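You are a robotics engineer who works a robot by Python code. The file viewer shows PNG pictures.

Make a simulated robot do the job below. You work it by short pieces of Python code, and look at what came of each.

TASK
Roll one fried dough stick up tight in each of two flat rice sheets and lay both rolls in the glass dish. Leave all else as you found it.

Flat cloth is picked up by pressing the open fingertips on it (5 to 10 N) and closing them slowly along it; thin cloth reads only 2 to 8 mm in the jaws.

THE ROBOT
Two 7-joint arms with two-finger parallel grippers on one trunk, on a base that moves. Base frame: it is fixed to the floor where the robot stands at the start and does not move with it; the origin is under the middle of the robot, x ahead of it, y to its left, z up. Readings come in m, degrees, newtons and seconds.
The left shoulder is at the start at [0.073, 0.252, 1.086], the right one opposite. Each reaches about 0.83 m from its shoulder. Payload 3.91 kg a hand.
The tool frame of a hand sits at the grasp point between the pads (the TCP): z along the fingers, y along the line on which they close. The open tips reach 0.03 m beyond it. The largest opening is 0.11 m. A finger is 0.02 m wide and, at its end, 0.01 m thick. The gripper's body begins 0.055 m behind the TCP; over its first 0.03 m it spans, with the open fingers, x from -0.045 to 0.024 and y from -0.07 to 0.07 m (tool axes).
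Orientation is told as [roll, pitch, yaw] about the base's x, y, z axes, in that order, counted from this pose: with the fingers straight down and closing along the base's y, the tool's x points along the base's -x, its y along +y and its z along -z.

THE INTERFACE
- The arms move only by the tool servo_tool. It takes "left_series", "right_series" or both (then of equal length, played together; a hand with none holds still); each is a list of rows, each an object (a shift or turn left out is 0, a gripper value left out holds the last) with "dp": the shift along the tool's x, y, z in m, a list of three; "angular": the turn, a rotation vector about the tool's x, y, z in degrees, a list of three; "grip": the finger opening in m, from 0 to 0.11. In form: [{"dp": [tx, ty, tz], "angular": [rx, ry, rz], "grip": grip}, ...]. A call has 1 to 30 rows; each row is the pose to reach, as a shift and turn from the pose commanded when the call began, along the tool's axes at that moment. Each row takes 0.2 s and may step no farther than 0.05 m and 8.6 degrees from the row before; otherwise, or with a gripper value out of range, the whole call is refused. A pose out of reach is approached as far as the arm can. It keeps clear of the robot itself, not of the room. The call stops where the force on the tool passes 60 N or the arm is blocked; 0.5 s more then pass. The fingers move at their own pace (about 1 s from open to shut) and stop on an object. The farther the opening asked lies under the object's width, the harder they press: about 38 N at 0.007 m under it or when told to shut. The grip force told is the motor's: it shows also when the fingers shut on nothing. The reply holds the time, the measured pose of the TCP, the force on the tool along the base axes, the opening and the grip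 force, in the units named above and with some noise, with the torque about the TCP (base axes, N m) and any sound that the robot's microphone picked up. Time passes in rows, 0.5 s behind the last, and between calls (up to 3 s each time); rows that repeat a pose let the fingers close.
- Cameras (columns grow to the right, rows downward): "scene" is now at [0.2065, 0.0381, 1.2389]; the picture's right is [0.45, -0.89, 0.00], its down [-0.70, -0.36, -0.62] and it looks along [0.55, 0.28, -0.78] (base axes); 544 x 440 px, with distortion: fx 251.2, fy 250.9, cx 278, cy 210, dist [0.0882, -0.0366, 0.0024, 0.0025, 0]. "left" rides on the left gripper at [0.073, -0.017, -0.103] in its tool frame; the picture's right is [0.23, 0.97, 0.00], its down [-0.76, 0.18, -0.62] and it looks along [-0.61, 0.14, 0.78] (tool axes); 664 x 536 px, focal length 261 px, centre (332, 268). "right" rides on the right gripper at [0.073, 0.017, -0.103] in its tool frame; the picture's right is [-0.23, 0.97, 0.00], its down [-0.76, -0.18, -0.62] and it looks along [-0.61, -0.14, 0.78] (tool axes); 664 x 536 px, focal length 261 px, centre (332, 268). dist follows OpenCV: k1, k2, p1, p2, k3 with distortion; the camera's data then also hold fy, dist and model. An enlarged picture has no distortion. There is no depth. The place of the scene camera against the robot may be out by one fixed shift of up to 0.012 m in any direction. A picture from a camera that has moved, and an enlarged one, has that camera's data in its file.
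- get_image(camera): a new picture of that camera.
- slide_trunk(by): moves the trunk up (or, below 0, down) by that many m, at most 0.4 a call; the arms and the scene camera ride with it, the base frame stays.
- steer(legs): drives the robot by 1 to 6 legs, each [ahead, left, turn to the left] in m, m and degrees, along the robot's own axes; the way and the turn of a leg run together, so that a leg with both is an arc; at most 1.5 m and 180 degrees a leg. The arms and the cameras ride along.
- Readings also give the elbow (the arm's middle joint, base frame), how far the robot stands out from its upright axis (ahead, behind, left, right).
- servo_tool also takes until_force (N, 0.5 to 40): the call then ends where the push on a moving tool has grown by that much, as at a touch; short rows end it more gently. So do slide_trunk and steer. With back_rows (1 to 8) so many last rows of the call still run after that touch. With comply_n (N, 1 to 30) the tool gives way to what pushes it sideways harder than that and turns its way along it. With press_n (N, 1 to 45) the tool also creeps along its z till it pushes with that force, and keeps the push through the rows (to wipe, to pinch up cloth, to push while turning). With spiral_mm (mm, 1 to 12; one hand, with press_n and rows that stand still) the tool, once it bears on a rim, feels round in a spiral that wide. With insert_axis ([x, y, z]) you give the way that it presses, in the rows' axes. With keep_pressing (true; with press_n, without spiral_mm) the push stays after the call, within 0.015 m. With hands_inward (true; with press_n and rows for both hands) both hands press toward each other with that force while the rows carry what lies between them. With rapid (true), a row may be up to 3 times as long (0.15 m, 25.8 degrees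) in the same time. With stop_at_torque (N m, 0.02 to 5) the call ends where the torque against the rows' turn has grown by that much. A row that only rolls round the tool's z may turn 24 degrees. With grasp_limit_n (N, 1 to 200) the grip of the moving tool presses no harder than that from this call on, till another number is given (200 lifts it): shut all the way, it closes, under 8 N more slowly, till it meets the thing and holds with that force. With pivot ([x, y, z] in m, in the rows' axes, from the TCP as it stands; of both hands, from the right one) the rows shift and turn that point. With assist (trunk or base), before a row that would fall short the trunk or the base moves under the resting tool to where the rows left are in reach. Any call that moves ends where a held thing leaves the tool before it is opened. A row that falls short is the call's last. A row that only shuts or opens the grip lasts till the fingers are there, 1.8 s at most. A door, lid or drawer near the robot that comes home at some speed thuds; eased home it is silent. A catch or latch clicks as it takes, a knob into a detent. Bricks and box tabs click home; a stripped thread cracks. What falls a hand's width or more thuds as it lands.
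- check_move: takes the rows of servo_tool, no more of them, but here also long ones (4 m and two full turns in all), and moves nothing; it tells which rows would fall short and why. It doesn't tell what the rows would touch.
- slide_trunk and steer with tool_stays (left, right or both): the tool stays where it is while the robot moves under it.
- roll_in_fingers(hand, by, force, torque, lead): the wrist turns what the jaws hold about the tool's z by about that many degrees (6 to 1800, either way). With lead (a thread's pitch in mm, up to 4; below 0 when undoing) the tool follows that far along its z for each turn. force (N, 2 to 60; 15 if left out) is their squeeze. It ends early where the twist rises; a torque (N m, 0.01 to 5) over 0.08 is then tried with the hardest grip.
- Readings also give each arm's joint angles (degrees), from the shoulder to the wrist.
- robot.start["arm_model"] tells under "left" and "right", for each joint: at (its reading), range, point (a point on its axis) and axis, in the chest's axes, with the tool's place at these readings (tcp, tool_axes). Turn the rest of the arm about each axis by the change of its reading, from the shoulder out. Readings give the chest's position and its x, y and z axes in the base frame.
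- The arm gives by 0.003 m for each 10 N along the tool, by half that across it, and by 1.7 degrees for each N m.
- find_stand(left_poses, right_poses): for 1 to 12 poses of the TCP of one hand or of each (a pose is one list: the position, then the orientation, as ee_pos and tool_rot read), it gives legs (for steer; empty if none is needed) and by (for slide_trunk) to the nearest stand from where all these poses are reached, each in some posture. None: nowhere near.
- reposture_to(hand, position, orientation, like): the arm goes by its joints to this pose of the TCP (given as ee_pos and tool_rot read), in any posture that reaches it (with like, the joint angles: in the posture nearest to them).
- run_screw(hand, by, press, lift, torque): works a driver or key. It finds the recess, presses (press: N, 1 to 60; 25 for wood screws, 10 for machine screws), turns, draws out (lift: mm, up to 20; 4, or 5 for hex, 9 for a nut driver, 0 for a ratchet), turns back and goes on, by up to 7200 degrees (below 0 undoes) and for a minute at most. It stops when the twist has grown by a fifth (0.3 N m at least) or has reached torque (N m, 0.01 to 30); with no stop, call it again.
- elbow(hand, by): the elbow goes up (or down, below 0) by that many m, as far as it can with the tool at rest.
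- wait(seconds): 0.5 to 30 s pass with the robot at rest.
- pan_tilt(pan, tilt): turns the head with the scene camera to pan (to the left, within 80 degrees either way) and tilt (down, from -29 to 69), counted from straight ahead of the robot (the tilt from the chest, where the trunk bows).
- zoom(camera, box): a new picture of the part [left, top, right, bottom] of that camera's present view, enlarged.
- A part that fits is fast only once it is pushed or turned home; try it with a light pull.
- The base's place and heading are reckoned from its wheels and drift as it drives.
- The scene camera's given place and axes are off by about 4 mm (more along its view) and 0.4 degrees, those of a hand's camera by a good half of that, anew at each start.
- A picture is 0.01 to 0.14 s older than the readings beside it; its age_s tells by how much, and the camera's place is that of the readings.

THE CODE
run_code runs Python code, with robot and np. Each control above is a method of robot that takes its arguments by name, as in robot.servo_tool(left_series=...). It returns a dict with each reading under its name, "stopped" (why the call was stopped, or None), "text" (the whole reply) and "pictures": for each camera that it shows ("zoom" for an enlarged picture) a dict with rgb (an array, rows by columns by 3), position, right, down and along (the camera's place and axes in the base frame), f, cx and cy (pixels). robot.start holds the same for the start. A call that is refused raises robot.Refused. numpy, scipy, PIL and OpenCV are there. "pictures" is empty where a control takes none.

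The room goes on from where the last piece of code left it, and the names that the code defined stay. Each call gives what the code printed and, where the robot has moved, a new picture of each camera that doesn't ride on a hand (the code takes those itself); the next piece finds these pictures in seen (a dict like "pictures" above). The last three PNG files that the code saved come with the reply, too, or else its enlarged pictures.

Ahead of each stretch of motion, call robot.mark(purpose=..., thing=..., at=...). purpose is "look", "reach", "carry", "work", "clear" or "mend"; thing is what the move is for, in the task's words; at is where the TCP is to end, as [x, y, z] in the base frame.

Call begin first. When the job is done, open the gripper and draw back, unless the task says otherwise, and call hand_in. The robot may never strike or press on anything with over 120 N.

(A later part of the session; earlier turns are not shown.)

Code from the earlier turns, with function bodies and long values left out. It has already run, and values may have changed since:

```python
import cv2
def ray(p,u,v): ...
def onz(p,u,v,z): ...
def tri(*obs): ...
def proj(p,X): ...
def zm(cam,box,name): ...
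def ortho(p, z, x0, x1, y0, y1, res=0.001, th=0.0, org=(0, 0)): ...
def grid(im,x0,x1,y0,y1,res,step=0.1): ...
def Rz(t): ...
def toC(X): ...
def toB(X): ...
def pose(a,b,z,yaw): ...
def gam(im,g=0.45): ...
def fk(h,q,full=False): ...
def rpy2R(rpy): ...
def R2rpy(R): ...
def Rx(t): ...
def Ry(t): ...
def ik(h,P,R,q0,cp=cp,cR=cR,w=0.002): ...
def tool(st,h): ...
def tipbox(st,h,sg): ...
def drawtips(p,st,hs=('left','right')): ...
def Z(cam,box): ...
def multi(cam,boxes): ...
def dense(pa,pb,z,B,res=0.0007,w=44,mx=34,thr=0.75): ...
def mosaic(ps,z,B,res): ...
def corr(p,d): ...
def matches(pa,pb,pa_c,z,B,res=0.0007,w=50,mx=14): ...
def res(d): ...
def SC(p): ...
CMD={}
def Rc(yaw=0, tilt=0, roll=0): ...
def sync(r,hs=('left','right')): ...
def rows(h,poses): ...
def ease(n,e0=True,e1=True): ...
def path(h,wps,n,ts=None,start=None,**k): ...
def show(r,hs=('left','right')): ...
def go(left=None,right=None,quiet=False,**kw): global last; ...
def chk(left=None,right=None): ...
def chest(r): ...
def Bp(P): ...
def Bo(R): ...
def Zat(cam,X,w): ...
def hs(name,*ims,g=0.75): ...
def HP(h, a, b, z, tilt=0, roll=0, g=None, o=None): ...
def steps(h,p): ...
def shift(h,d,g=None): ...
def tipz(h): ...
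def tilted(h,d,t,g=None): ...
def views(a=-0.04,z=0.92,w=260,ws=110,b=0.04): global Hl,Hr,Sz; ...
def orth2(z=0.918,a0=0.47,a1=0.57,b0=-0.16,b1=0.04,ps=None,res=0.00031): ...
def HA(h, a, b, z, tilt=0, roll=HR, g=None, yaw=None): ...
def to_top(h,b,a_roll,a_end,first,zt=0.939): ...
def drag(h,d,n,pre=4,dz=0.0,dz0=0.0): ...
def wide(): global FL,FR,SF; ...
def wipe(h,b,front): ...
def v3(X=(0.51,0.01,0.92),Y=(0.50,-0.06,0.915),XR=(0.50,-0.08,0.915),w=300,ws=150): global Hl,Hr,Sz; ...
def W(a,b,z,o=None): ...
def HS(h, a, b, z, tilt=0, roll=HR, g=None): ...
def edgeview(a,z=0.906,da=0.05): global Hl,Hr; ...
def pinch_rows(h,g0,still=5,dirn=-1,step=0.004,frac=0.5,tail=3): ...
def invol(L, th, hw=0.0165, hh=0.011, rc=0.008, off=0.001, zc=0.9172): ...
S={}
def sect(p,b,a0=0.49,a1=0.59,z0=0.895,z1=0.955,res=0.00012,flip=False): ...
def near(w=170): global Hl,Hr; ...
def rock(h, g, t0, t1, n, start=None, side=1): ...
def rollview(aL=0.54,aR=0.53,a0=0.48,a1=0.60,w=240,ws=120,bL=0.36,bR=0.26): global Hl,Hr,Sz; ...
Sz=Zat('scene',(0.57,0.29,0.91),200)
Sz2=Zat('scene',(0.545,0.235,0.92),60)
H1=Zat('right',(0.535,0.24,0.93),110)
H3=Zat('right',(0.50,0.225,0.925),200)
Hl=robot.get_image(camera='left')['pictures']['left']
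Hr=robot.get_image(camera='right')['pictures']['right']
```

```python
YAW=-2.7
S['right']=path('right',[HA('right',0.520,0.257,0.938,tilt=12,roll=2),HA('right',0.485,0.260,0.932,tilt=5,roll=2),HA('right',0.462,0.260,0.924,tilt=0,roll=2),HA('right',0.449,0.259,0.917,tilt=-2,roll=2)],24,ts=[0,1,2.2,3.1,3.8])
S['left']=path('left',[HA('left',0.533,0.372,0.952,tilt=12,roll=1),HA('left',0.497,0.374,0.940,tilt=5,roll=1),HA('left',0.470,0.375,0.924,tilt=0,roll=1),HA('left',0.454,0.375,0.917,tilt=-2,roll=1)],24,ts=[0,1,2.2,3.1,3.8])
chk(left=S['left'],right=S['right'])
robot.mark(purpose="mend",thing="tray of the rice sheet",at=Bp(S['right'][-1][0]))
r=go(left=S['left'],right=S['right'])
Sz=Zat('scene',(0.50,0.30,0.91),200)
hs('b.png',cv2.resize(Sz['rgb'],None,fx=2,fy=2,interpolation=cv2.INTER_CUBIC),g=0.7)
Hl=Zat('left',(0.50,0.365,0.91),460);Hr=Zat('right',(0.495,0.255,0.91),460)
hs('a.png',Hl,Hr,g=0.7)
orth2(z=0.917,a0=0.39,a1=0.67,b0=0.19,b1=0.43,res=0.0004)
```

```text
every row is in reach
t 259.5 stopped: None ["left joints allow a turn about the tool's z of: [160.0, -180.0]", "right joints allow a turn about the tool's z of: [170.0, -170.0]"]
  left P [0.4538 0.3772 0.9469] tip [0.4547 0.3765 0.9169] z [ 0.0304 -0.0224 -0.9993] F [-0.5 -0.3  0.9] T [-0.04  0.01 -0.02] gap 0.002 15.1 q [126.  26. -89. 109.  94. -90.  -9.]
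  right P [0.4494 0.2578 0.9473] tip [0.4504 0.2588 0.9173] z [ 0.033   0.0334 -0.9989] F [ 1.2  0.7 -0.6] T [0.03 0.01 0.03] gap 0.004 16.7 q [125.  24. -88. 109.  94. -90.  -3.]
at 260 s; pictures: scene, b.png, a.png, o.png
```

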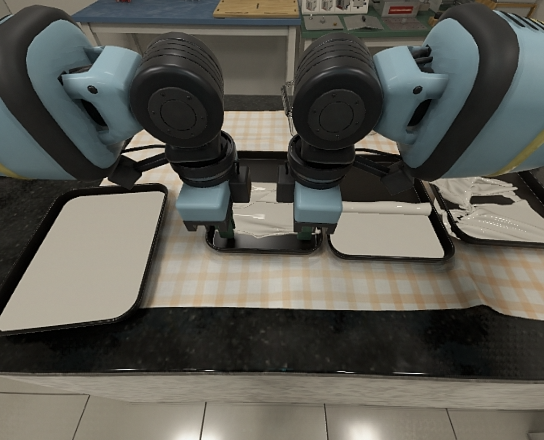

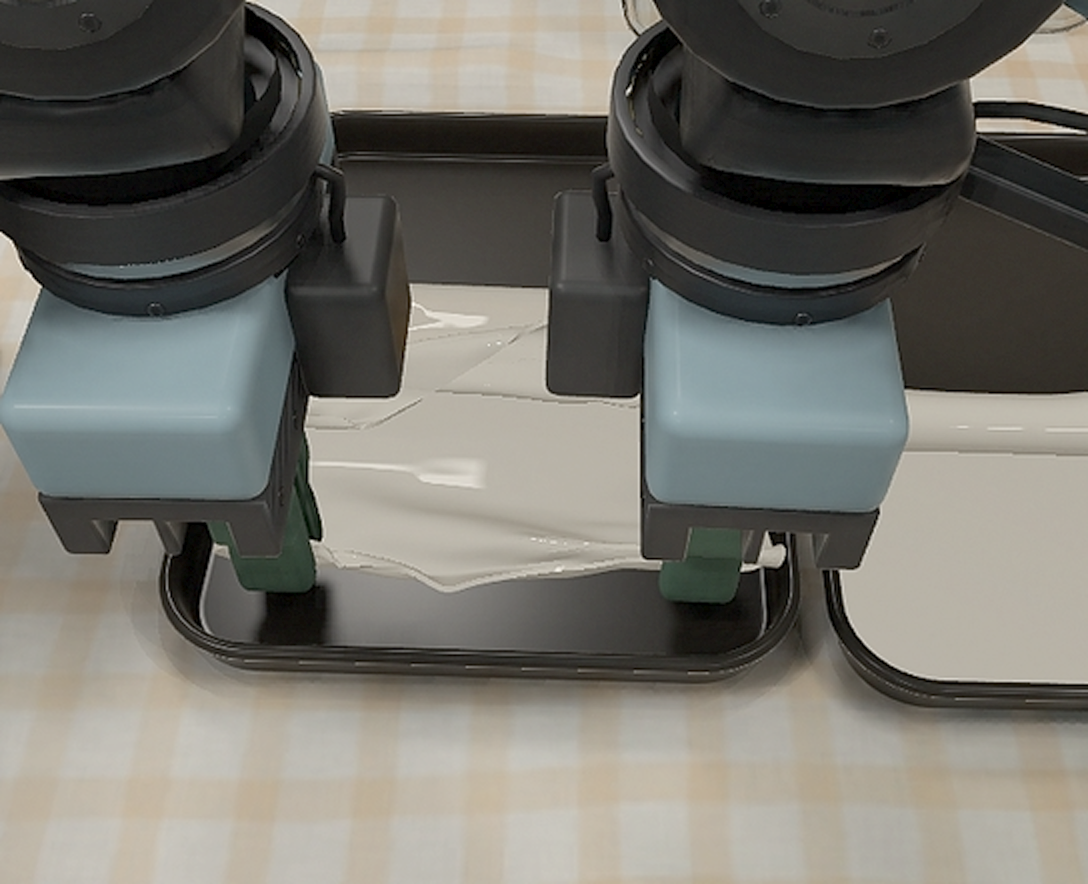

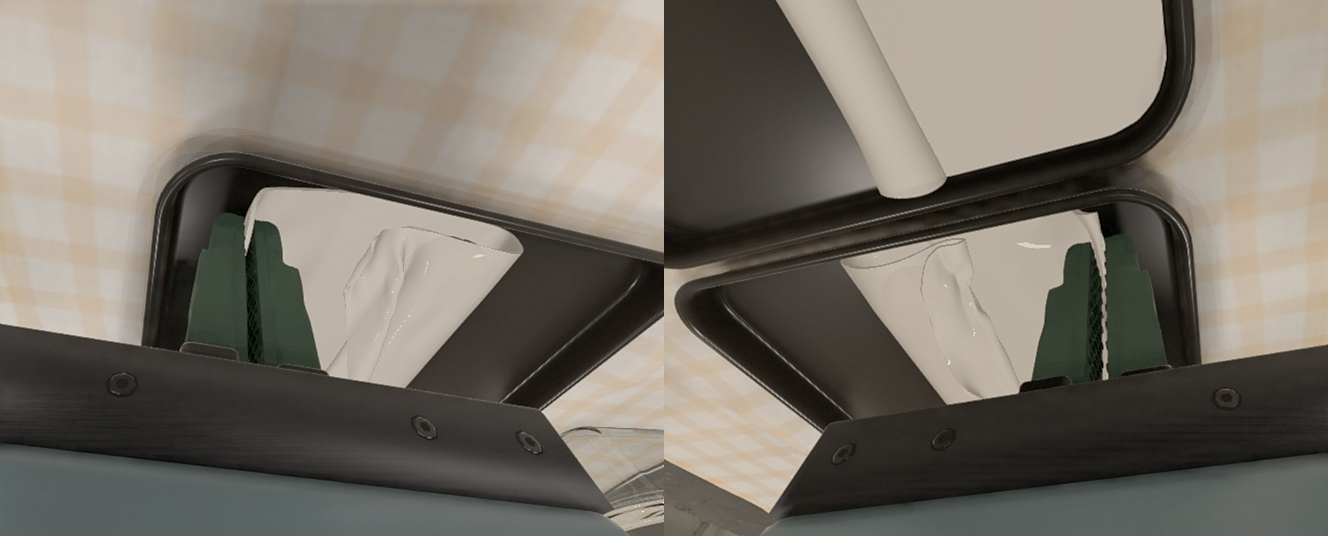

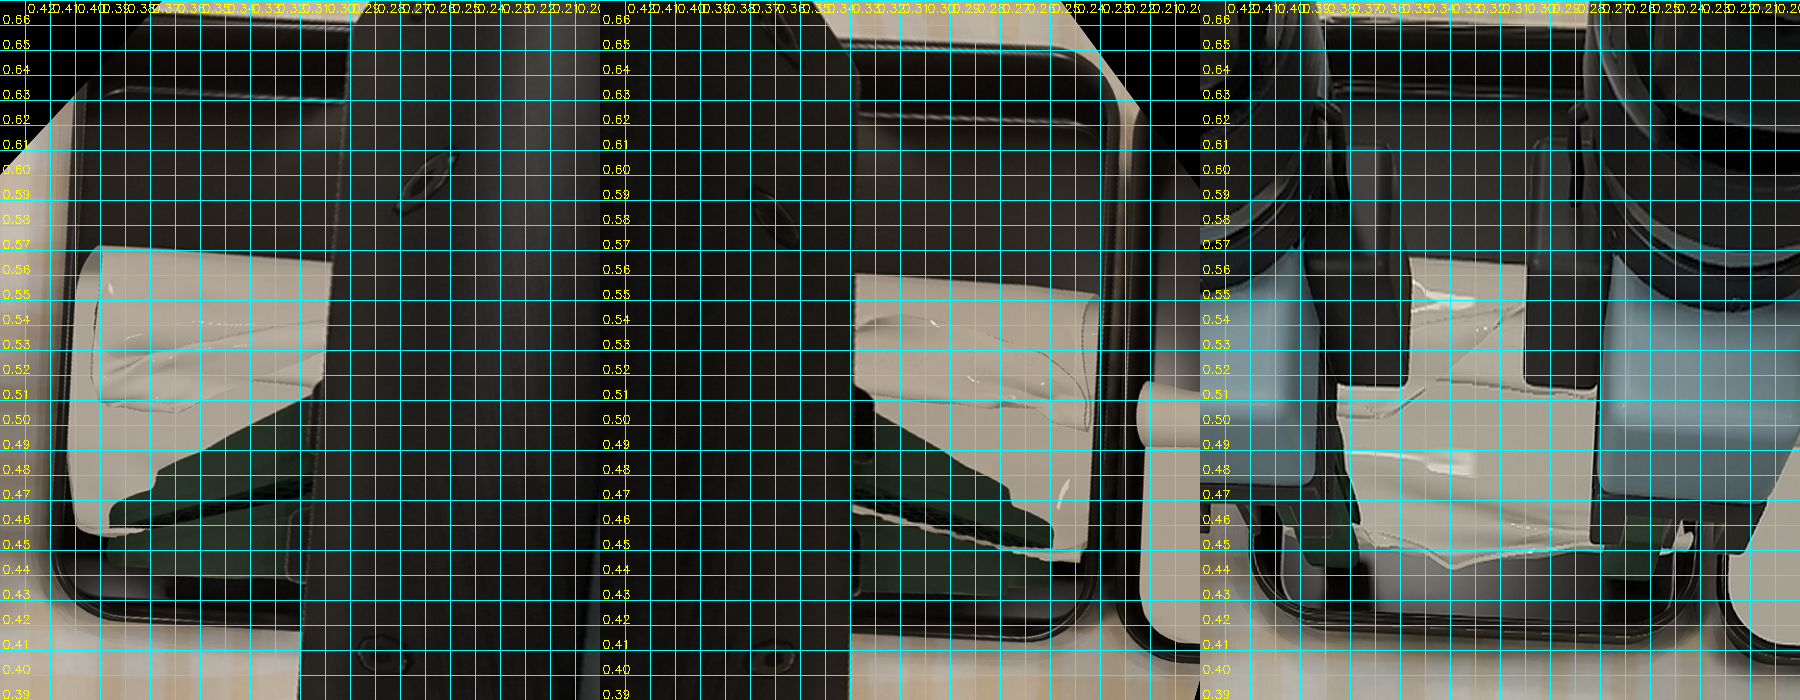

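```python
robot.mark(purpose="mend",thing="right edge of the rice sheet",at=Bp(HA('right',0.463,0.275,0.914,roll=7)[0]))
S['left']=path('left',[HA('left',0.455,0.373,0.909,tilt=0,roll=3)],6)
S['right']=path('right',[HA('right',0.462,0.270,0.915,tilt=0,roll=7)],6)
chk(left=S['left'],right=S['right'])
r=go(left=S['left'],right=S['right'],quiet=True)
r=go(left=[shift('left',(0,0,-0.002*i)) for i in range(1,5)],until_force=8)
def edgeR():
    global Hr,Sz
    Hr=Zat('right',(0.475,0.25,0.91),200);Sz=Zat('scene',(0.47,0.25,0.91),90);hs('a.png',Hr,Sz,g=0.6)
edgeR()
```

```text
every row is in reach
t 262.9 stopped: stopped in row 4 (left hand): the force on the tool changed by as much as was asked; the commanded pose now lies on the row's line, as far along as the tool got ["left joints allow a turn about the tool's z of: [160.0, -180.0]", "stopped in row 4 (left hand): the force on the tool changed by as much as was asked; the commanded pose now lies on the row's line, as far along as the tool got"]
  left P [0.4562 0.3754 0.9348] tip [0.4561 0.3738 0.9048] z [-0.0042 -0.0539 -0.9985] F [ 0.9 -0.7  0.7] T [0.02 0.01 0.04] gap 0.002 15.1 q [124.  27. -88. 108.  95. -89. -11.]
at 263 s; pictures: scene, a.png
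```

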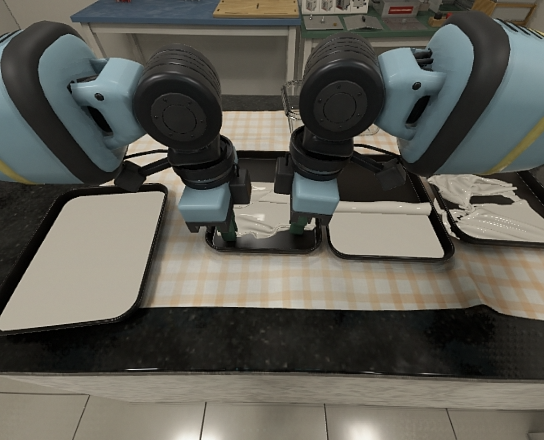

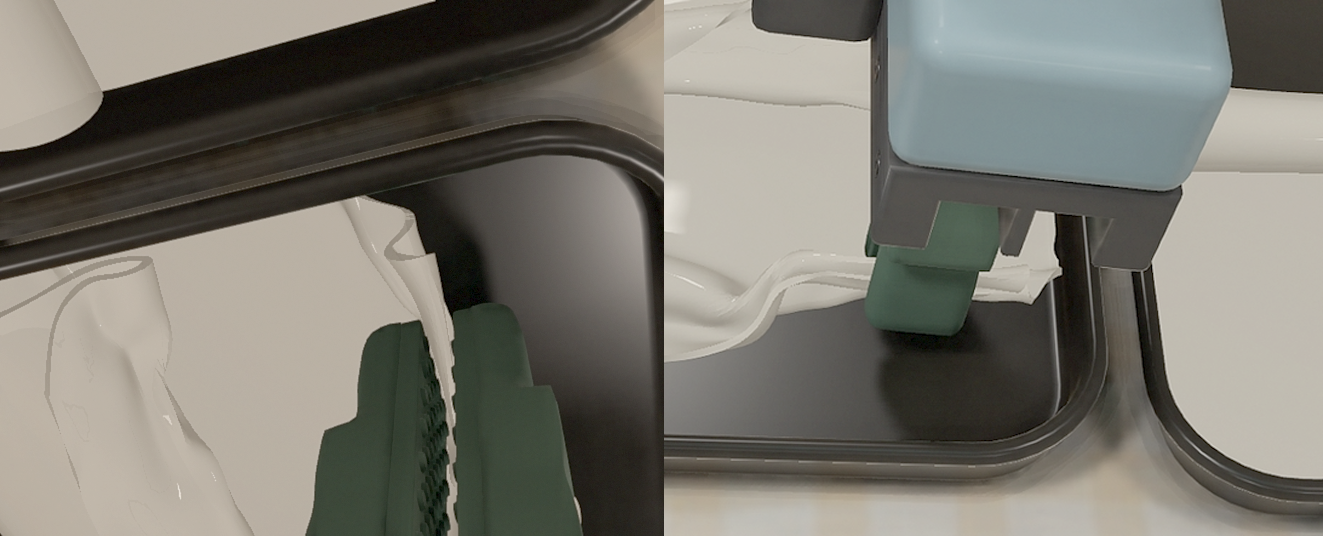

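```python
robot.mark(purpose="mend",thing="right edge of the rice sheet",at=Bp(HA('right',0.464,0.285,0.914,roll=10)[0]))
r=go(left=[CMD['left'][:2]+(None,)]*4,press_n=9,keep_pressing=True)
S['right']=path('right',[HA('right',0.464,0.285,0.914,tilt=0,roll=10)],7)
S['right']+=[S['right'][-1]]*3
chk(right=S['right'])
r=go(right=S['right']);show(r,('left',))
edgeR()
```

```text
t 263.8 stopped: None ["left joints allow a turn about the tool's z of: [160.0, -180.0]"]
  left P [0.456  0.3761 0.9358] tip [0.456  0.3745 0.9058] z [-0.0024 -0.054  -0.9985] F [0.2 0.5 8.6] T [0.08 0.   0.02] gap 0.002 14.9 q [124.  27. -88. 108.  94. -89. -11.]
every row is in reach
t 265.9 stopped: None ["right joints allow a turn about the tool's z of: [130.0, -160.0]"]
  right P [0.4632 0.279  0.9438] tip [0.4633 0.2841 0.9142] z [ 0.0051  0.1702 -0.9854] F [ 0.6 -3.4 -0.9] T [-0.17  0.01 -0.01] gap 0.004 16.8 q [122.  24. -85. 105.  94. -85.  -6.]
t 265.9 stopped: None ["right joints allow a turn about the tool's z of: [130.0, -160.0]"]
  left P [0.4561 0.3759 0.9359] tip [0.456  0.3743 0.9059] z [-0.0024 -0.054  -0.9985] F [-0.4  0.4  8.7] T [ 0.06  0.   -0.01] gap 0.002 15.1 q [124.  27. -88. 108.  94. -89. -11.]
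at 266 s; pictures: scene, a.png
```

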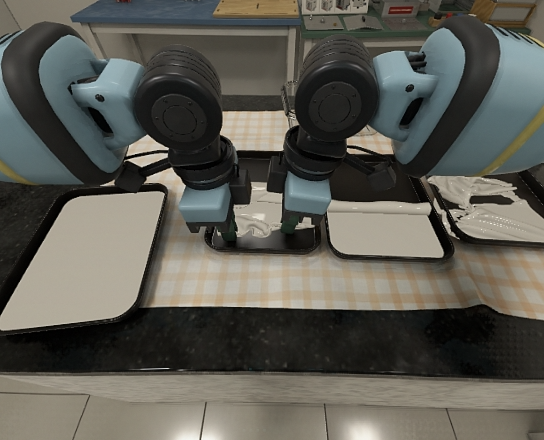

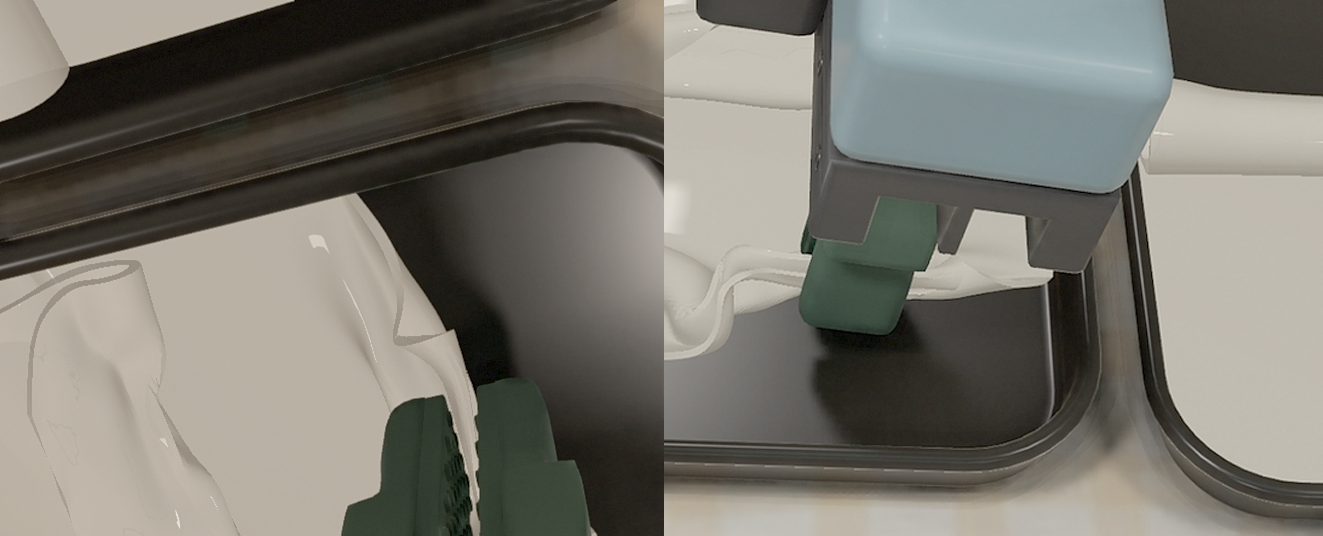

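```python
r=robot.wait(seconds=3);show(r)
Hr=Zat('right',(0.474,0.245,0.91),110);Sz=Zat('scene',(0.47,0.245,0.91),50);hs('a.png',Hr,Sz,g=0.55)
```

```text
t 268.9 stopped: None []
  left P [0.4561 0.3759 0.9359] tip [0.456  0.3743 0.9059] z [-0.0024 -0.054  -0.9985] F [0.8 1.1 8.9] T [ 0.1  -0.05  0.01] gap 0.002 15.3 q [124.  27. -88. 108.  94. -89. -11.]
  right P [0.4632 0.279  0.9438] tip [0.4633 0.2841 0.9142] z [ 0.0051  0.1702 -0.9854] F [ 0.2 -3.9 -1.2] T [-0.11  0.02 -0.03] gap 0.004 17.5 q [122.  24. -85. 105.  94. -85.  -6.]
at 269 s; pictures: scene, a.png
```

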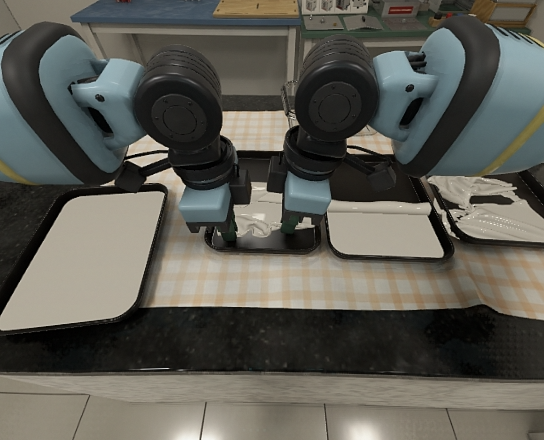

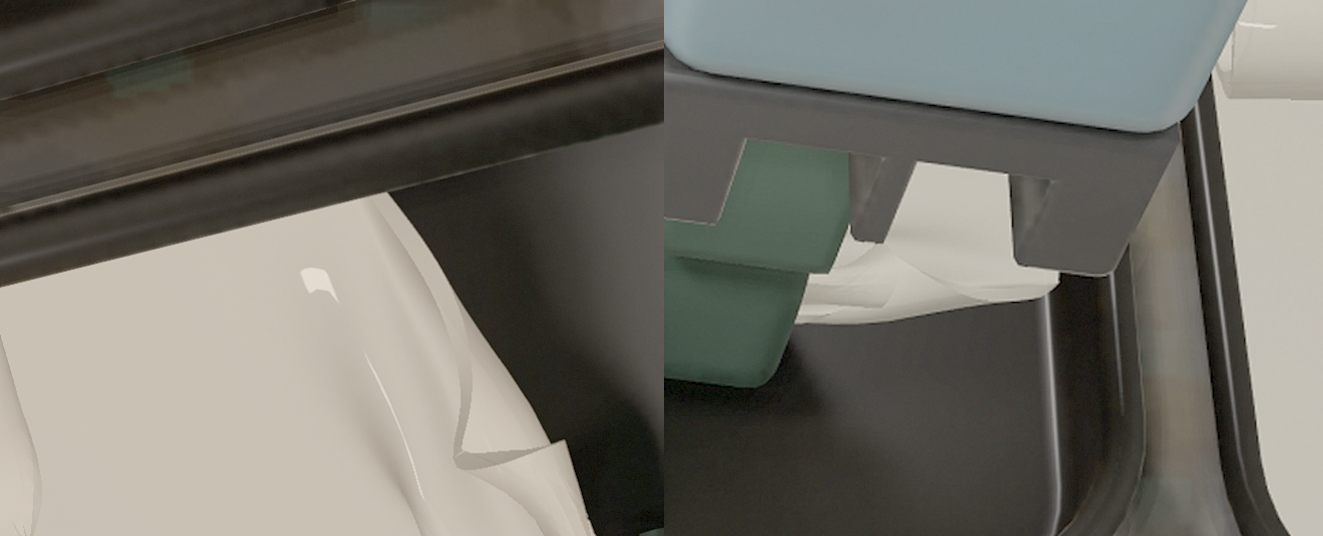

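```python
robot.mark(purpose="mend",thing="right edge of the rice sheet",at=Bp(HA('right',0.465,0.294,0.916,roll=13)[0]))
for b,ro,z in ((0.289,11.5,0.915),(0.294,13,0.916)):
    s=path('right',[HA('right',0.465,b,z,tilt=0,roll=ro)],3);s+=[s[-1]]*3
    r=go(right=s);show(r,('left',))
    if toC(r['right_wrist_force'])[1]>-2: break
edgeR()
```

```text
t 270.2 stopped: None ["right joints allow a turn about the tool's z of: [130.0, -160.0]"]
  right P [0.4657 0.282  0.9439] tip [0.4661 0.2878 0.9145] z [ 0.014   0.1938 -0.9809] F [ 0.7 -5.2 -1. ] T [-0.14 -0.01 -0.01] gap 0.004 16.7 q [121.  24. -85. 105.  94. -84.  -7.]
t 270.2 stopped: None ["right joints allow a turn about the tool's z of: [130.0, -160.0]"]
  left P [0.4562 0.3758 0.9359] tip [0.4561 0.3742 0.9059] z [-0.0024 -0.054  -0.9985] F [0.2 2.3 7.2] T [ 0.08 -0.01  0.01] gap 0.002 15.0 q [124.  27. -88. 108.  94. -89. -11.]
t 271.5 stopped: None ["right joints allow a turn about the tool's z of: [130.0, -160.0]"]
  right P [0.4638 0.2869 0.9462] tip [0.4642 0.2936 0.9169] z [ 0.0143  0.2211 -0.9751] F [ 0.4 -4.8 -1. ] T [-0.11  0.05 -0.02] gap 0.004 16.7 q [121.  24. -84. 105.  93. -83.  -6.]
t 271.5 stopped: None ["right joints allow a turn about the tool's z of: [130.0, -160.0]"]
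  left P [0.4562 0.3759 0.9359] tip [0.4561 0.3743 0.9059] z [-0.0025 -0.054  -0.9985] F [0.8 1.2 8.8] T [ 0.08 -0.03  0.01] gap 0.002 14.9 q [124.  27. -88. 108.  94. -89. -11.]
at 272 s; pictures: scene, a.png
```

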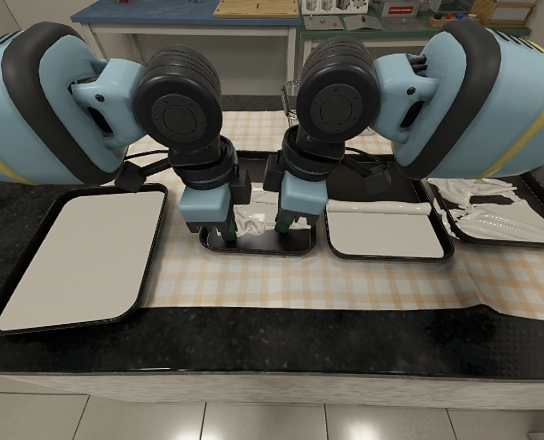

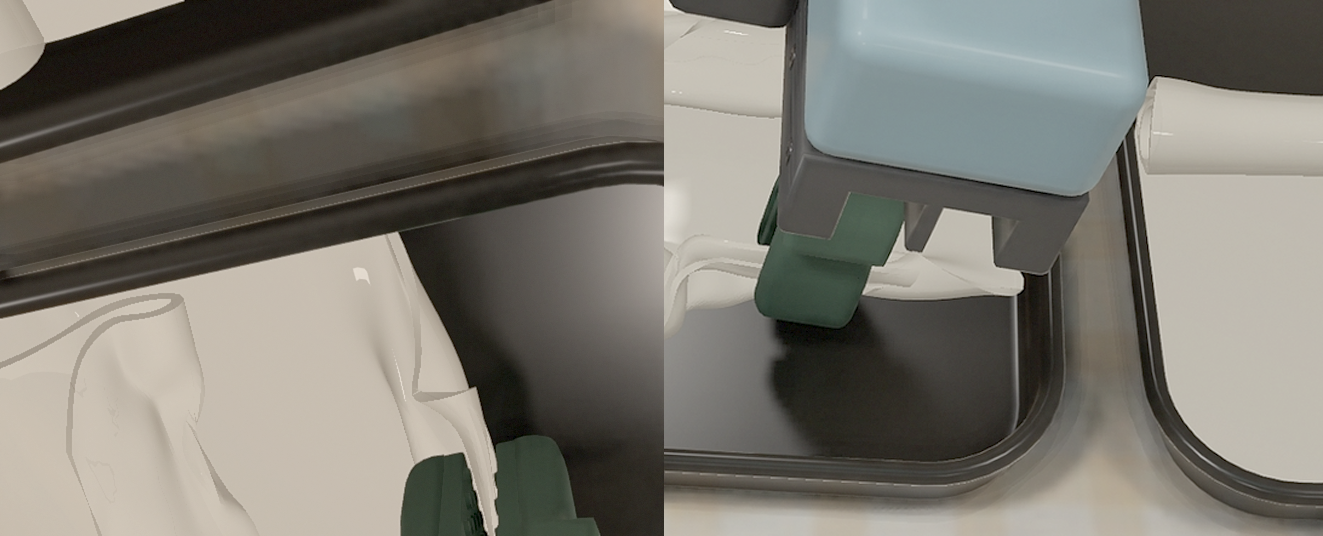

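```python
Hr=Zat('right',(0.472,0.243,0.91),90);Sz=Zat('scene',(0.468,0.25,0.908),40);hs('a.png',Hr,Sz,g=0.45)
Hl=robot.get_image(camera='left')['pictures']['left'];Hr2=robot.get_image(camera='right')['pictures']['right']
hs('b.png',Hl,Hr2,g=0.6)
print(toC(Hr['position']),toC(Sz['position']))
```

```text
[0.4423 0.1936 1.0284] [0.2257 0.3015 1.2403]
at 272 s; pictures: a.png, b.png
```

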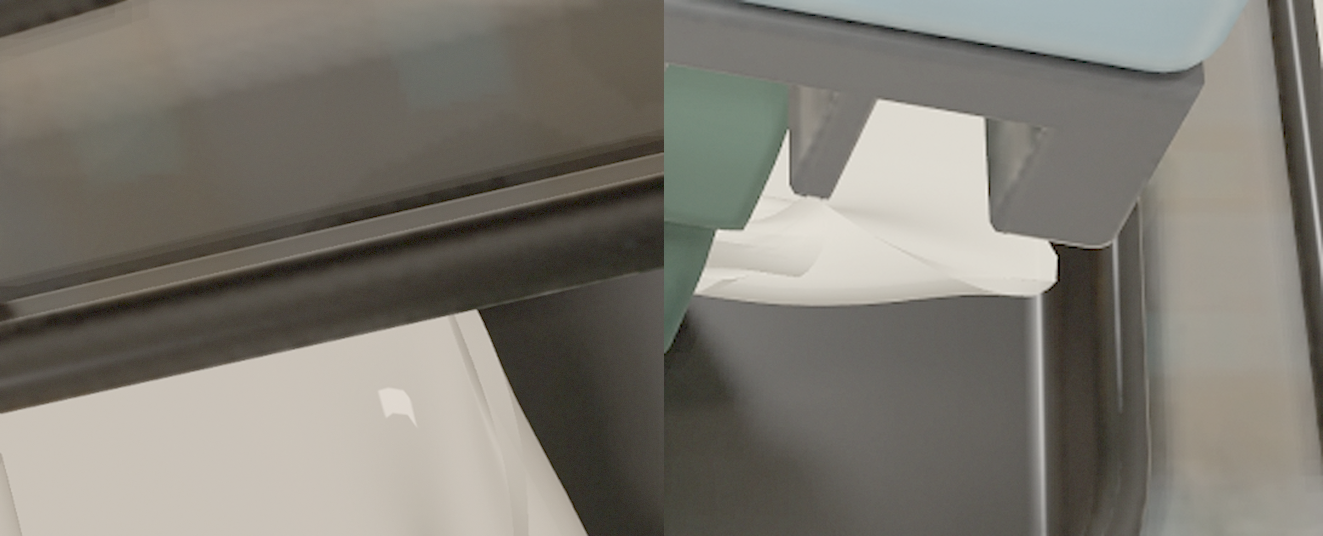

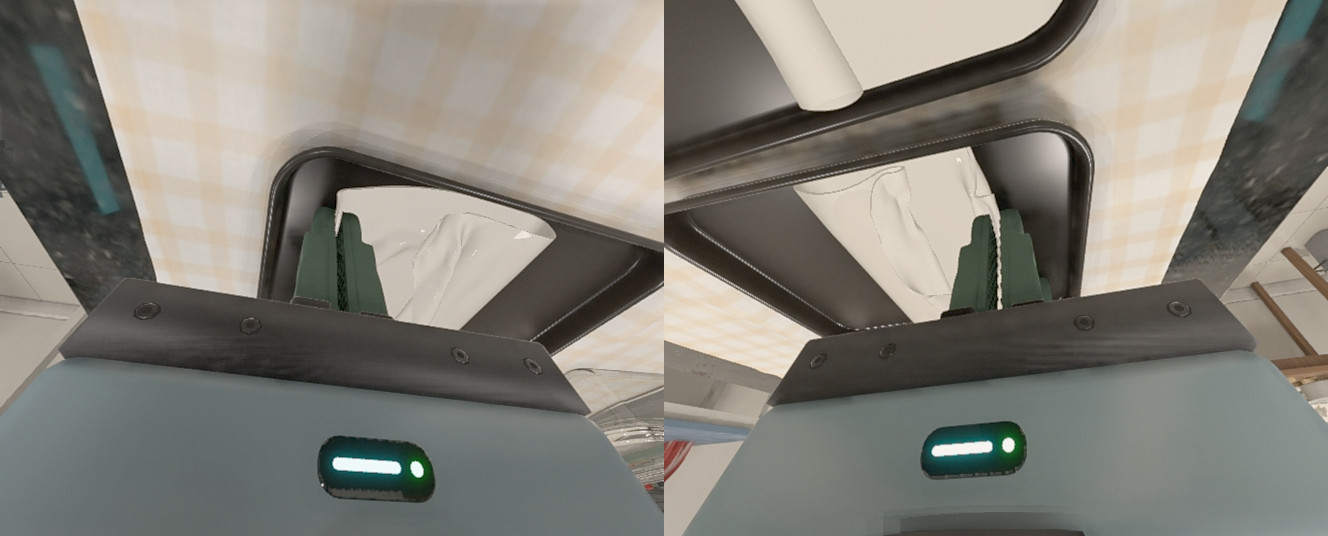

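```python
robot.mark(purpose="mend",thing="tray of the rice sheet",at=Bp(HA('left',0.452,0.380,0.909,tilt=-14,roll=7)[0]))
sync(last,('left',));CMD['left']=(CMD['left'][0]-np.array([0,0,0.0026]),CMD['left'][1],0.0)
n=8
S['left']=path('left',[HA('left',0.456,0.375,0.910,tilt=-4,roll=4),HA('left',0.454,0.380,0.9115,tilt=-14,roll=7)],n,ts=[0,1,2])
s=path('right',[HA('right',0.465,0.279,0.914,tilt=0,roll=11)],3);S['right']=s+[s[-1]]*(n-3)
S['left']=[(CMD['left'][0],CMD['left'][1],None)]*1+S['left'];S['right']+=[s[-1]]
chk(left=S['left'],right=S['right'])
r=go(left=S['left'],right=S['right'],quiet=True)
r=go(left=[shift('left',(0,0,-0.002*i)) for i in range(1,4)],until_force=4)
r=go(left=[CMD['left'][:2]+(None,)]*5,press_n=14,keep_pressing=True);show(r,('right',))
Hl=Zat('left',(0.455,0.38,0.91),200);Hr=Zat('right',(0.475,0.25,0.91),200);hs('a.png',Hl,Hr,g=0.6)
```

```text
every row is in reach
t 275.0 stopped: stopped in row 3 (left hand): the force on the tool changed by as much as was asked; the commanded pose now lies on the row's line, as far along as the tool got ["left joints allow a turn about the tool's z of: [170.0, -180.0]", "stopped in row 3 (left hand): the force on the tool changed by as much as was asked; the commanded pose now lies on the row's line, as far along as the tool got"]
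  left P [0.446  0.3832 0.9364] tip [0.4529 0.3791 0.9075] z [ 0.2312 -0.1352 -0.9635] F [-0.8  0.2  2.2] T [ 0.01 -0.03  0.01] gap 0.002 14.7 q [123.  33. -88. 121.  80. -83.  -3.]
t 276.1 stopped: None ["left joints allow a turn about the tool's z of: [170.0, -180.0]"]
  left P [0.4468 0.3823 0.9339] tip [0.4538 0.3783 0.905 ] z [ 0.2346 -0.1324 -0.963 ] F [-3.   1.5 14. ] T [0.1  0.07 0.01] gap 0.002 15.1 q [123.  33. -89. 121.  80. -83.  -4.]
t 276.1 stopped: None ["left joints allow a turn about the tool's z of: [170.0, -180.0]"]
  right P [0.4636 0.2735 0.9418] tip [0.4638 0.2795 0.9124] z [ 0.0066  0.1993 -0.9799] F [-0.4 -0.3  0.1] T [-0.01  0.04 -0.05] gap 0.004 16.9 q [121.  26. -85. 106.  94. -84.  -7.]
at 276 s; pictures: scene, a.png
```

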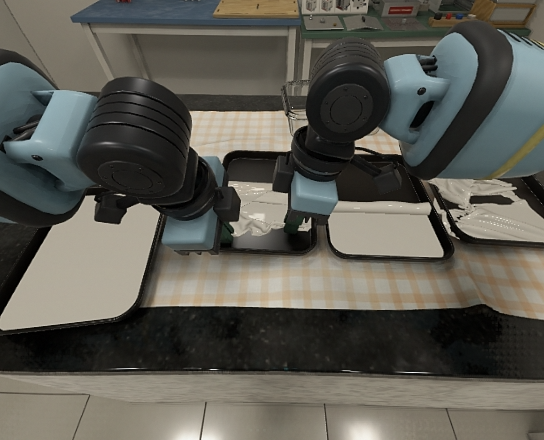

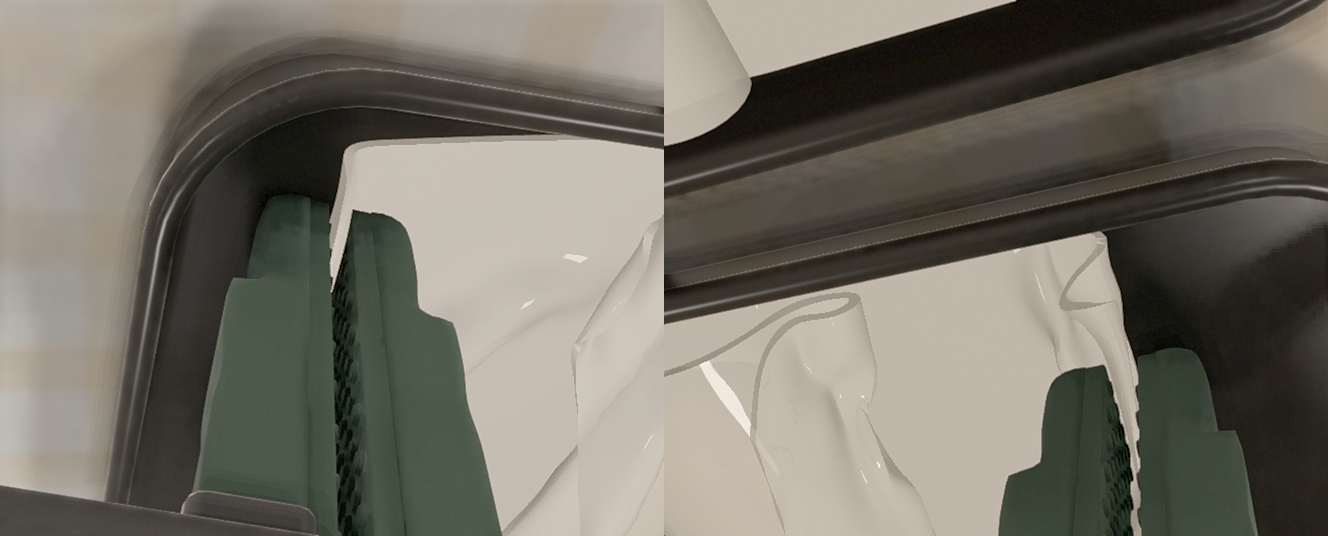

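```python
robot.mark(purpose="mend",thing="right edge of the rice sheet",at=Bp(HA('right',0.465,0.300,0.918,roll=14)[0]))
Fmax=0
for b,ro,z,n in ((0.296,13,0.917,6),(0.301,14,0.918,3)):
    s=path('right',[HA('right',0.465,b,z,tilt=0,roll=ro)],n);s+=[s[-1]]*3
    r=go(right=s);show(r,('left',))
    F=-toC(r['right_wrist_force'])[1]
    if F<2: break
edgeR()
```

```text
t 278.0 stopped: None ["right joints allow a turn about the tool's z of: [180.0, -160.0]"]
  right P [0.4633 0.2876 0.9433] tip [0.4636 0.2942 0.914 ] z [ 0.0085  0.2214 -0.9751] F [ 0.4 -5.3 -0.8] T [-0.16  0.04 -0.02] gap 0.004 16.8 q [120.  24. -84. 105.  93. -83.  -6.]
t 278.0 stopped: None ["right joints allow a turn about the tool's z of: [180.0, -160.0]"]
  left P [0.4472 0.3824 0.934 ] tip [0.4542 0.3786 0.9051] z [ 0.2331 -0.1289 -0.9639] F [-3.2  4.  14.5] T [0.2  0.06 0.03] gap 0.002 15.3 q [123.  32. -89. 121.  80. -84.  -4.]
t 279.3 stopped: None ["right joints allow a turn about the tool's z of: [180.0, -160.0]"]
  right P [0.4649 0.2919 0.9449] tip [0.4651 0.299  0.9158] z [ 0.0068  0.2368 -0.9715] F [ 1.5 -6.8 -1.2] T [-0.25  0.   -0.05] gap 0.004 17.0 q [120.  24. -84. 105.  93. -83.  -7.]
t 279.3 stopped: None ["right joints allow a turn about the tool's z of: [180.0, -160.0]"]
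  left P [0.4478 0.3832 0.9344] tip [0.4548 0.3794 0.9055] z [ 0.2336 -0.1252 -0.9642] F [-2.3  4.9 14.1] T [0.27 0.06 0.  ] gap 0.002 15.4 q [123.  32. -89. 121.  80. -84.  -4.]
at 279 s; pictures: scene, a.png
```

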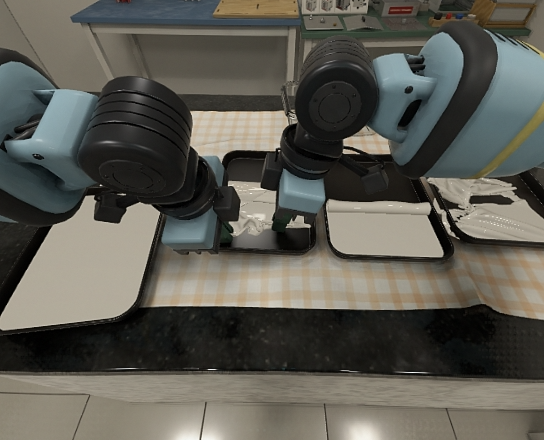

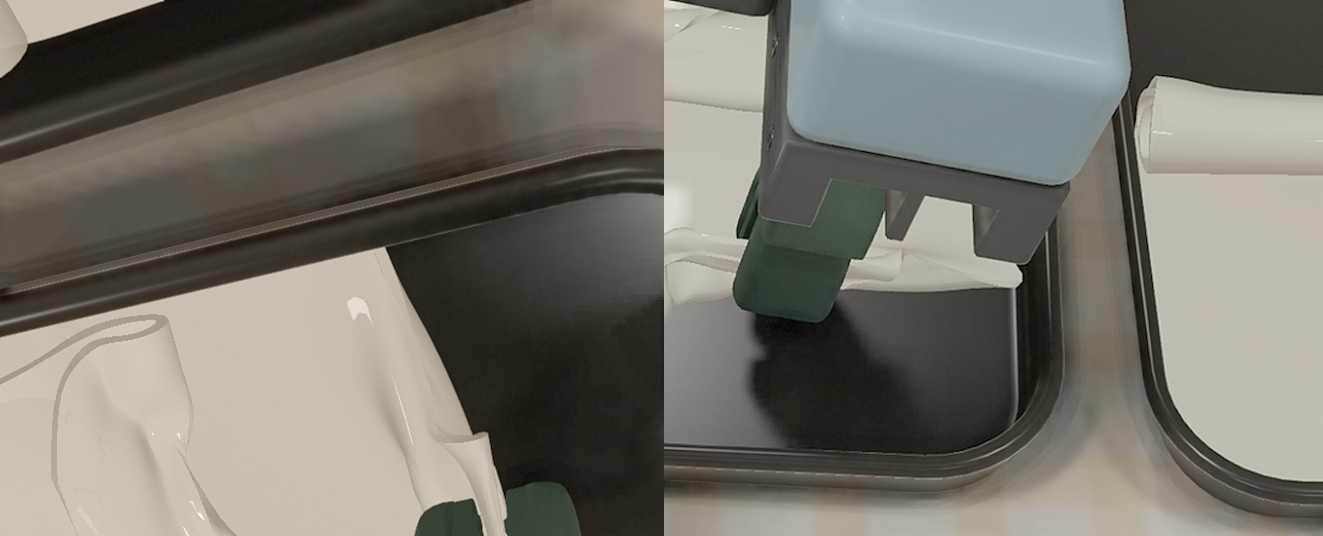

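```python
robot.mark(purpose="mend",thing="right edge of the rice sheet",at=Bp(HA('right',0.470,0.257,0.942,roll=4)[0]))
for b,ro,z,a,n in ((0.297,14,0.929,0.467,4),(0.283,11,0.937,0.469,4),(0.258,4,0.943,0.471,6)):
    s=path('right',[HA('right',a,b,z,tilt=0,roll=ro)],n);s+=[s[-1]]*2
    r=go(right=s);show(r,('left',))
    F=np.linalg.norm(toC(r['right_wrist_force']))
    if F<1.5: break
Hr=Zat('right',(0.475,0.25,0.915),200);Sz=Zat('scene',(0.47,0.25,0.91),90);hs('a.png',Hr,Sz,g=0.6)
```

```text
t 280.6 stopped: None ["right joints allow a turn about the tool's z of: [180.0, -160.0]"]
  right P [0.4667 0.2888 0.9555] tip [0.4669 0.2959 0.9264] z [ 0.0068  0.2368 -0.9715] F [ 1.6 -6.5 -3. ] T [-0.23 -0.   -0.02] gap 0.004 17.1 q [121.  24. -83. 104.  94. -84.  -7.]
t 280.6 stopped: None ["right joints allow a turn about the tool's z of: [180.0, -160.0]"]
  left P [0.4481 0.3832 0.9343] tip [0.4551 0.3794 0.9054] z [ 0.2334 -0.1269 -0.9641] F [-2.5  5.1 13.9] T [ 0.22  0.07 -0.02] gap 0.002 15.4 q [123.  32. -89. 121.  80. -84.  -4.]
t 281.9 stopped: None ["right joints allow a turn about the tool's z of: [180.0, -160.0]"]
  right P [0.4675 0.2773 0.9648] tip [0.4676 0.2831 0.9354] z [ 0.0029  0.1943 -0.9809] F [-0.1 -1.8 -3.2] T [-0.09 -0.01 -0.03] gap 0.004 16.6 q [122.  24. -83. 104.  96. -87.  -8.]
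t 281.9 stopped: None ["right joints allow a turn about the tool's z of: [180.0, -160.0]"]
  left P [0.4473 0.3838 0.9343] tip [0.4543 0.3799 0.9054] z [ 0.2329 -0.1323 -0.9635] F [-2.1  2.9 13.1] T [0.18 0.04 0.  ] gap 0.002 15.4 q [123.  32. -89. 121.  80. -83.  -4.]
t 283.6 stopped: None ["right joints allow a turn about the tool's z of: [180.0, -160.0]"]
  right P [0.4704 0.2563 0.9707] tip [0.4705 0.2587 0.9408] z [ 0.0038  0.0801 -0.9968] F [ 0.   1.9 -1. ] T [ 0.06  0.01 -0.01] gap 0.004 16.7 q [125.  24. -84. 103.  96. -92.  -8.]
t 283.6 stopped: None ["right joints allow a turn about the tool's z of: [180.0, -160.0]"]
  left P [0.4474 0.3833 0.9343] tip [0.4544 0.3792 0.9054] z [ 0.2326 -0.1356 -0.9631] F [-1.7  0.9 11.8] T [0.07 0.05 0.  ] gap 0.002 15.1 q [123.  32. -89. 121.  80. -83.  -4.]
at 284 s; pictures: scene, a.png
```

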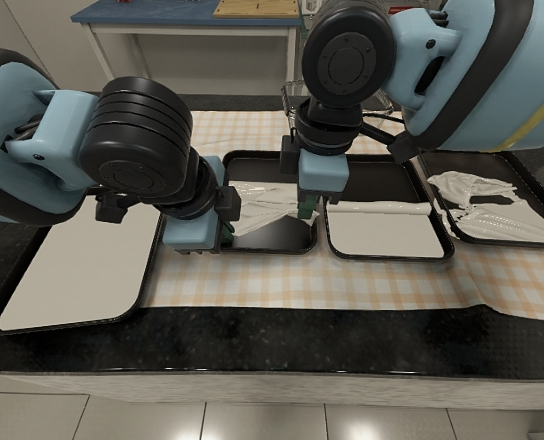

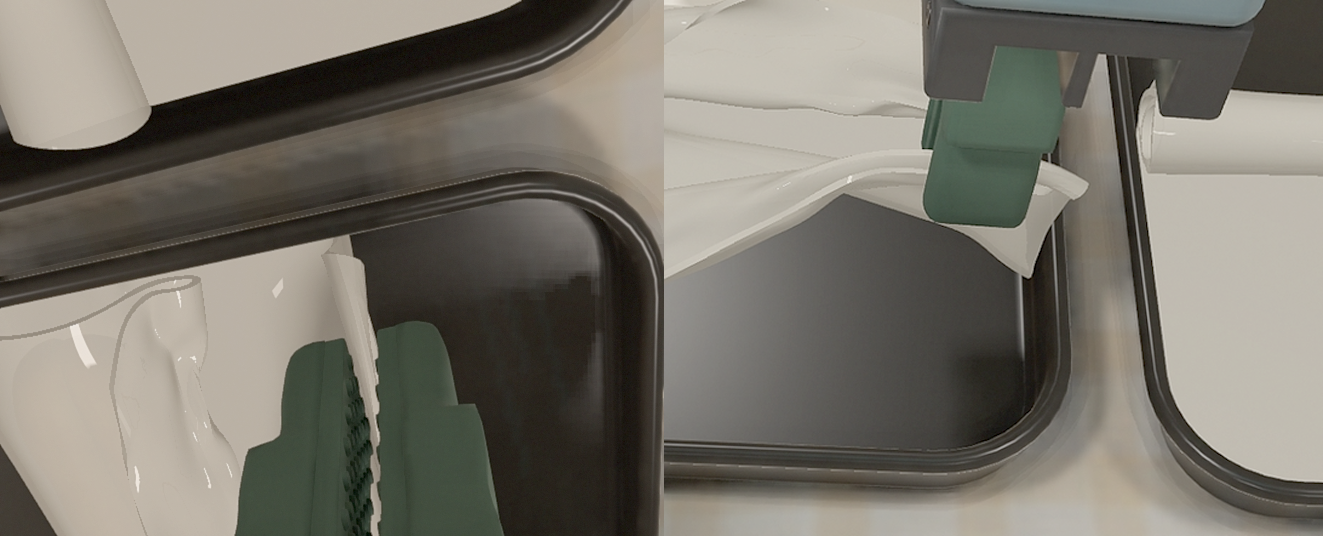

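```python
robot.mark(purpose="mend",thing="right edge of the rice sheet",at=Bp(HA('right',0.468,0.318,0.919,roll=18,tilt=8)[0]))
first=True
for b,ro,z,n in ((0.306,16,0.919,9),(0.312,17.5,0.919,2),(0.318,19,0.919,2)):
    wp=[HA('right',0.468,b,z,tilt=8,roll=ro)]
    if first: wp=[HA('right',0.469,0.280,0.926,tilt=4,roll=10)]+wp;first=False
    s=path('right',wp,n);s+=[s[-1]]*3
    chk(right=s)
    r=go(right=s);show(r,('left',))
    F=-toC(r['right_wrist_force'])[1]
    if F<2.5 or r['stopped']: break
edgeR()
```

```text
every row is in reach
t 286.1 stopped: None ["right joints allow a turn about the tool's z of: [220.0, -160.0]"]
  right P [0.4723 0.2944 0.9466] tip [0.4687 0.3027 0.918 ] z [-0.1188  0.2769 -0.9535] F [  1.4 -10.   -2.5] T [-0.29 -0.05  0.02] gap 0.004 16.7 q [118.  23. -81.  98. 100. -84. -11.]
t 286.1 stopped: None ["right joints allow a turn about the tool's z of: [220.0, -160.0]"]
  left P [0.4478 0.3846 0.9353] tip [0.4549 0.3809 0.9064] z [ 0.2369 -0.1241 -0.9636] F [-0.8  7.1 13.4] T [0.27 0.   0.02] gap 0.002 15.1 q [123.  32. -89. 121.  80. -84.  -4.]
every row is in reach
t 287.2 stopped: None ["right joints allow a turn about the tool's z of: [220.0, -160.0]"]
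  right P [0.4718 0.2987 0.9461] tip [0.4683 0.3076 0.9177] z [-0.1156  0.2956 -0.9483] F [  2.3 -11.2  -2.3] T [-0.38 -0.05  0.04] gap 0.004 17.3 q [117.  22. -81.  98.  99. -83. -10.]
t 287.2 stopped: None ["right joints allow a turn about the tool's z of: [220.0, -160.0]"]
  left P [0.4478 0.3849 0.9353] tip [0.4548 0.3813 0.9064] z [ 0.2339 -0.1231 -0.9644] F [-1.2  8.1 14.7] T [0.32 0.02 0.02] gap 0.002 15.3 q [123.  32. -89. 121.  80. -84.  -4.]
every row is in reach
t 288.3 stopped: None ["right joints allow a turn about the tool's z of: [220.0, -160.0]"]
  right P [0.4705 0.3083 0.945 ] tip [0.4671 0.3183 0.9169] z [-0.1145  0.3353 -0.9351] F [0.6 0.3 0.2] T [-0.05 -0.   -0.01] gap 0.004 16.9 q [116.  22. -80.  98.  99. -81. -10.]
t 288.3 stopped: None ["right joints allow a turn about the tool's z of: [220.0, -160.0]"]
  left P [0.4478 0.384  0.9353] tip [0.4549 0.3801 0.9064] z [ 0.2349 -0.1303 -0.9632] F [-0.2  4.4 13.2] T [0.18 0.01 0.  ] gap 0.002 15.1 q [123.  32. -89. 121.  80. -83.  -4.]
at 288 s; pictures: scene, a.png
```

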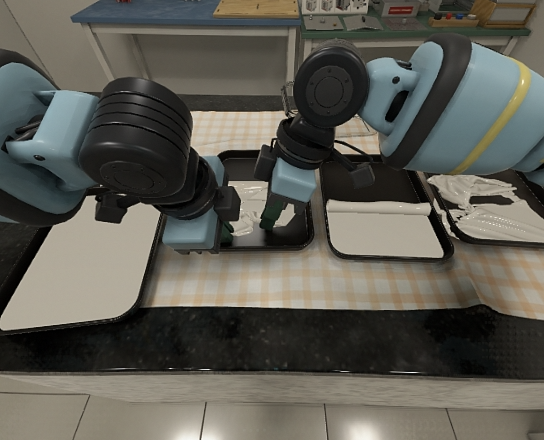

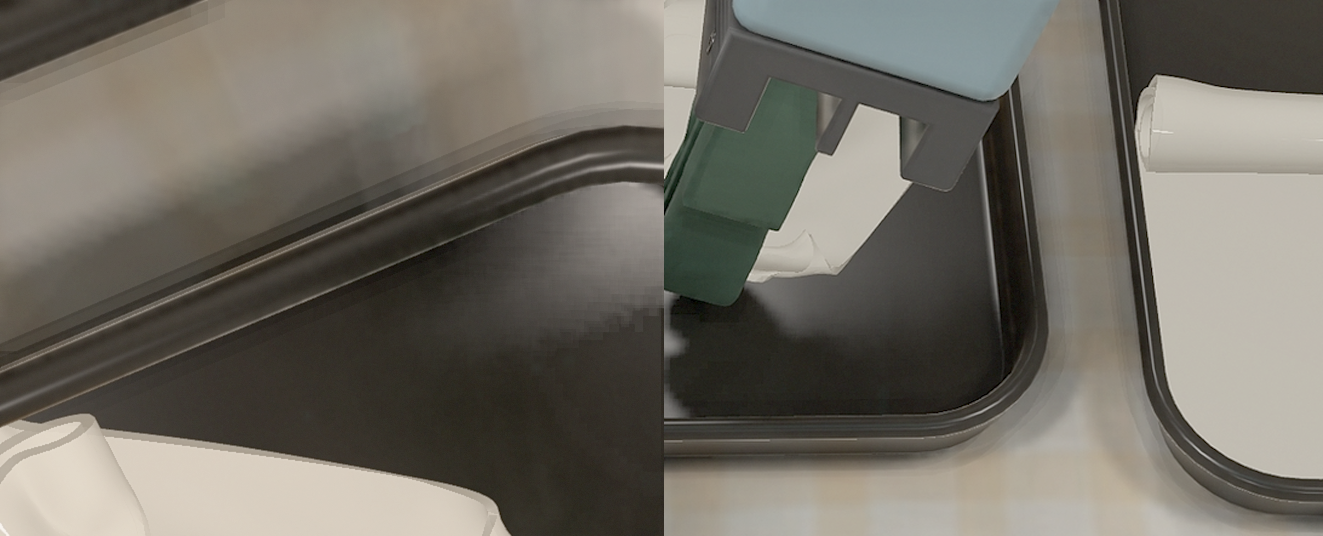

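```python
Sz=Zat('scene',(0.52,0.31,0.91),190)
hs('b.png',cv2.resize(Sz['rgb'],None,fx=2,fy=2,interpolation=cv2.INTER_CUBIC),g=0.7)
Hl=Zat('left',(0.51,0.37,0.91),460);Hr=Zat('right',(0.51,0.285,0.91),460)
hs('a.png',Hl,Hr,g=0.7)
orth2(z=0.917,a0=0.39,a1=0.67,b0=0.21,b1=0.45,res=0.0004)
```

```text
at 288 s; pictures: b.png, a.png, o.png
```

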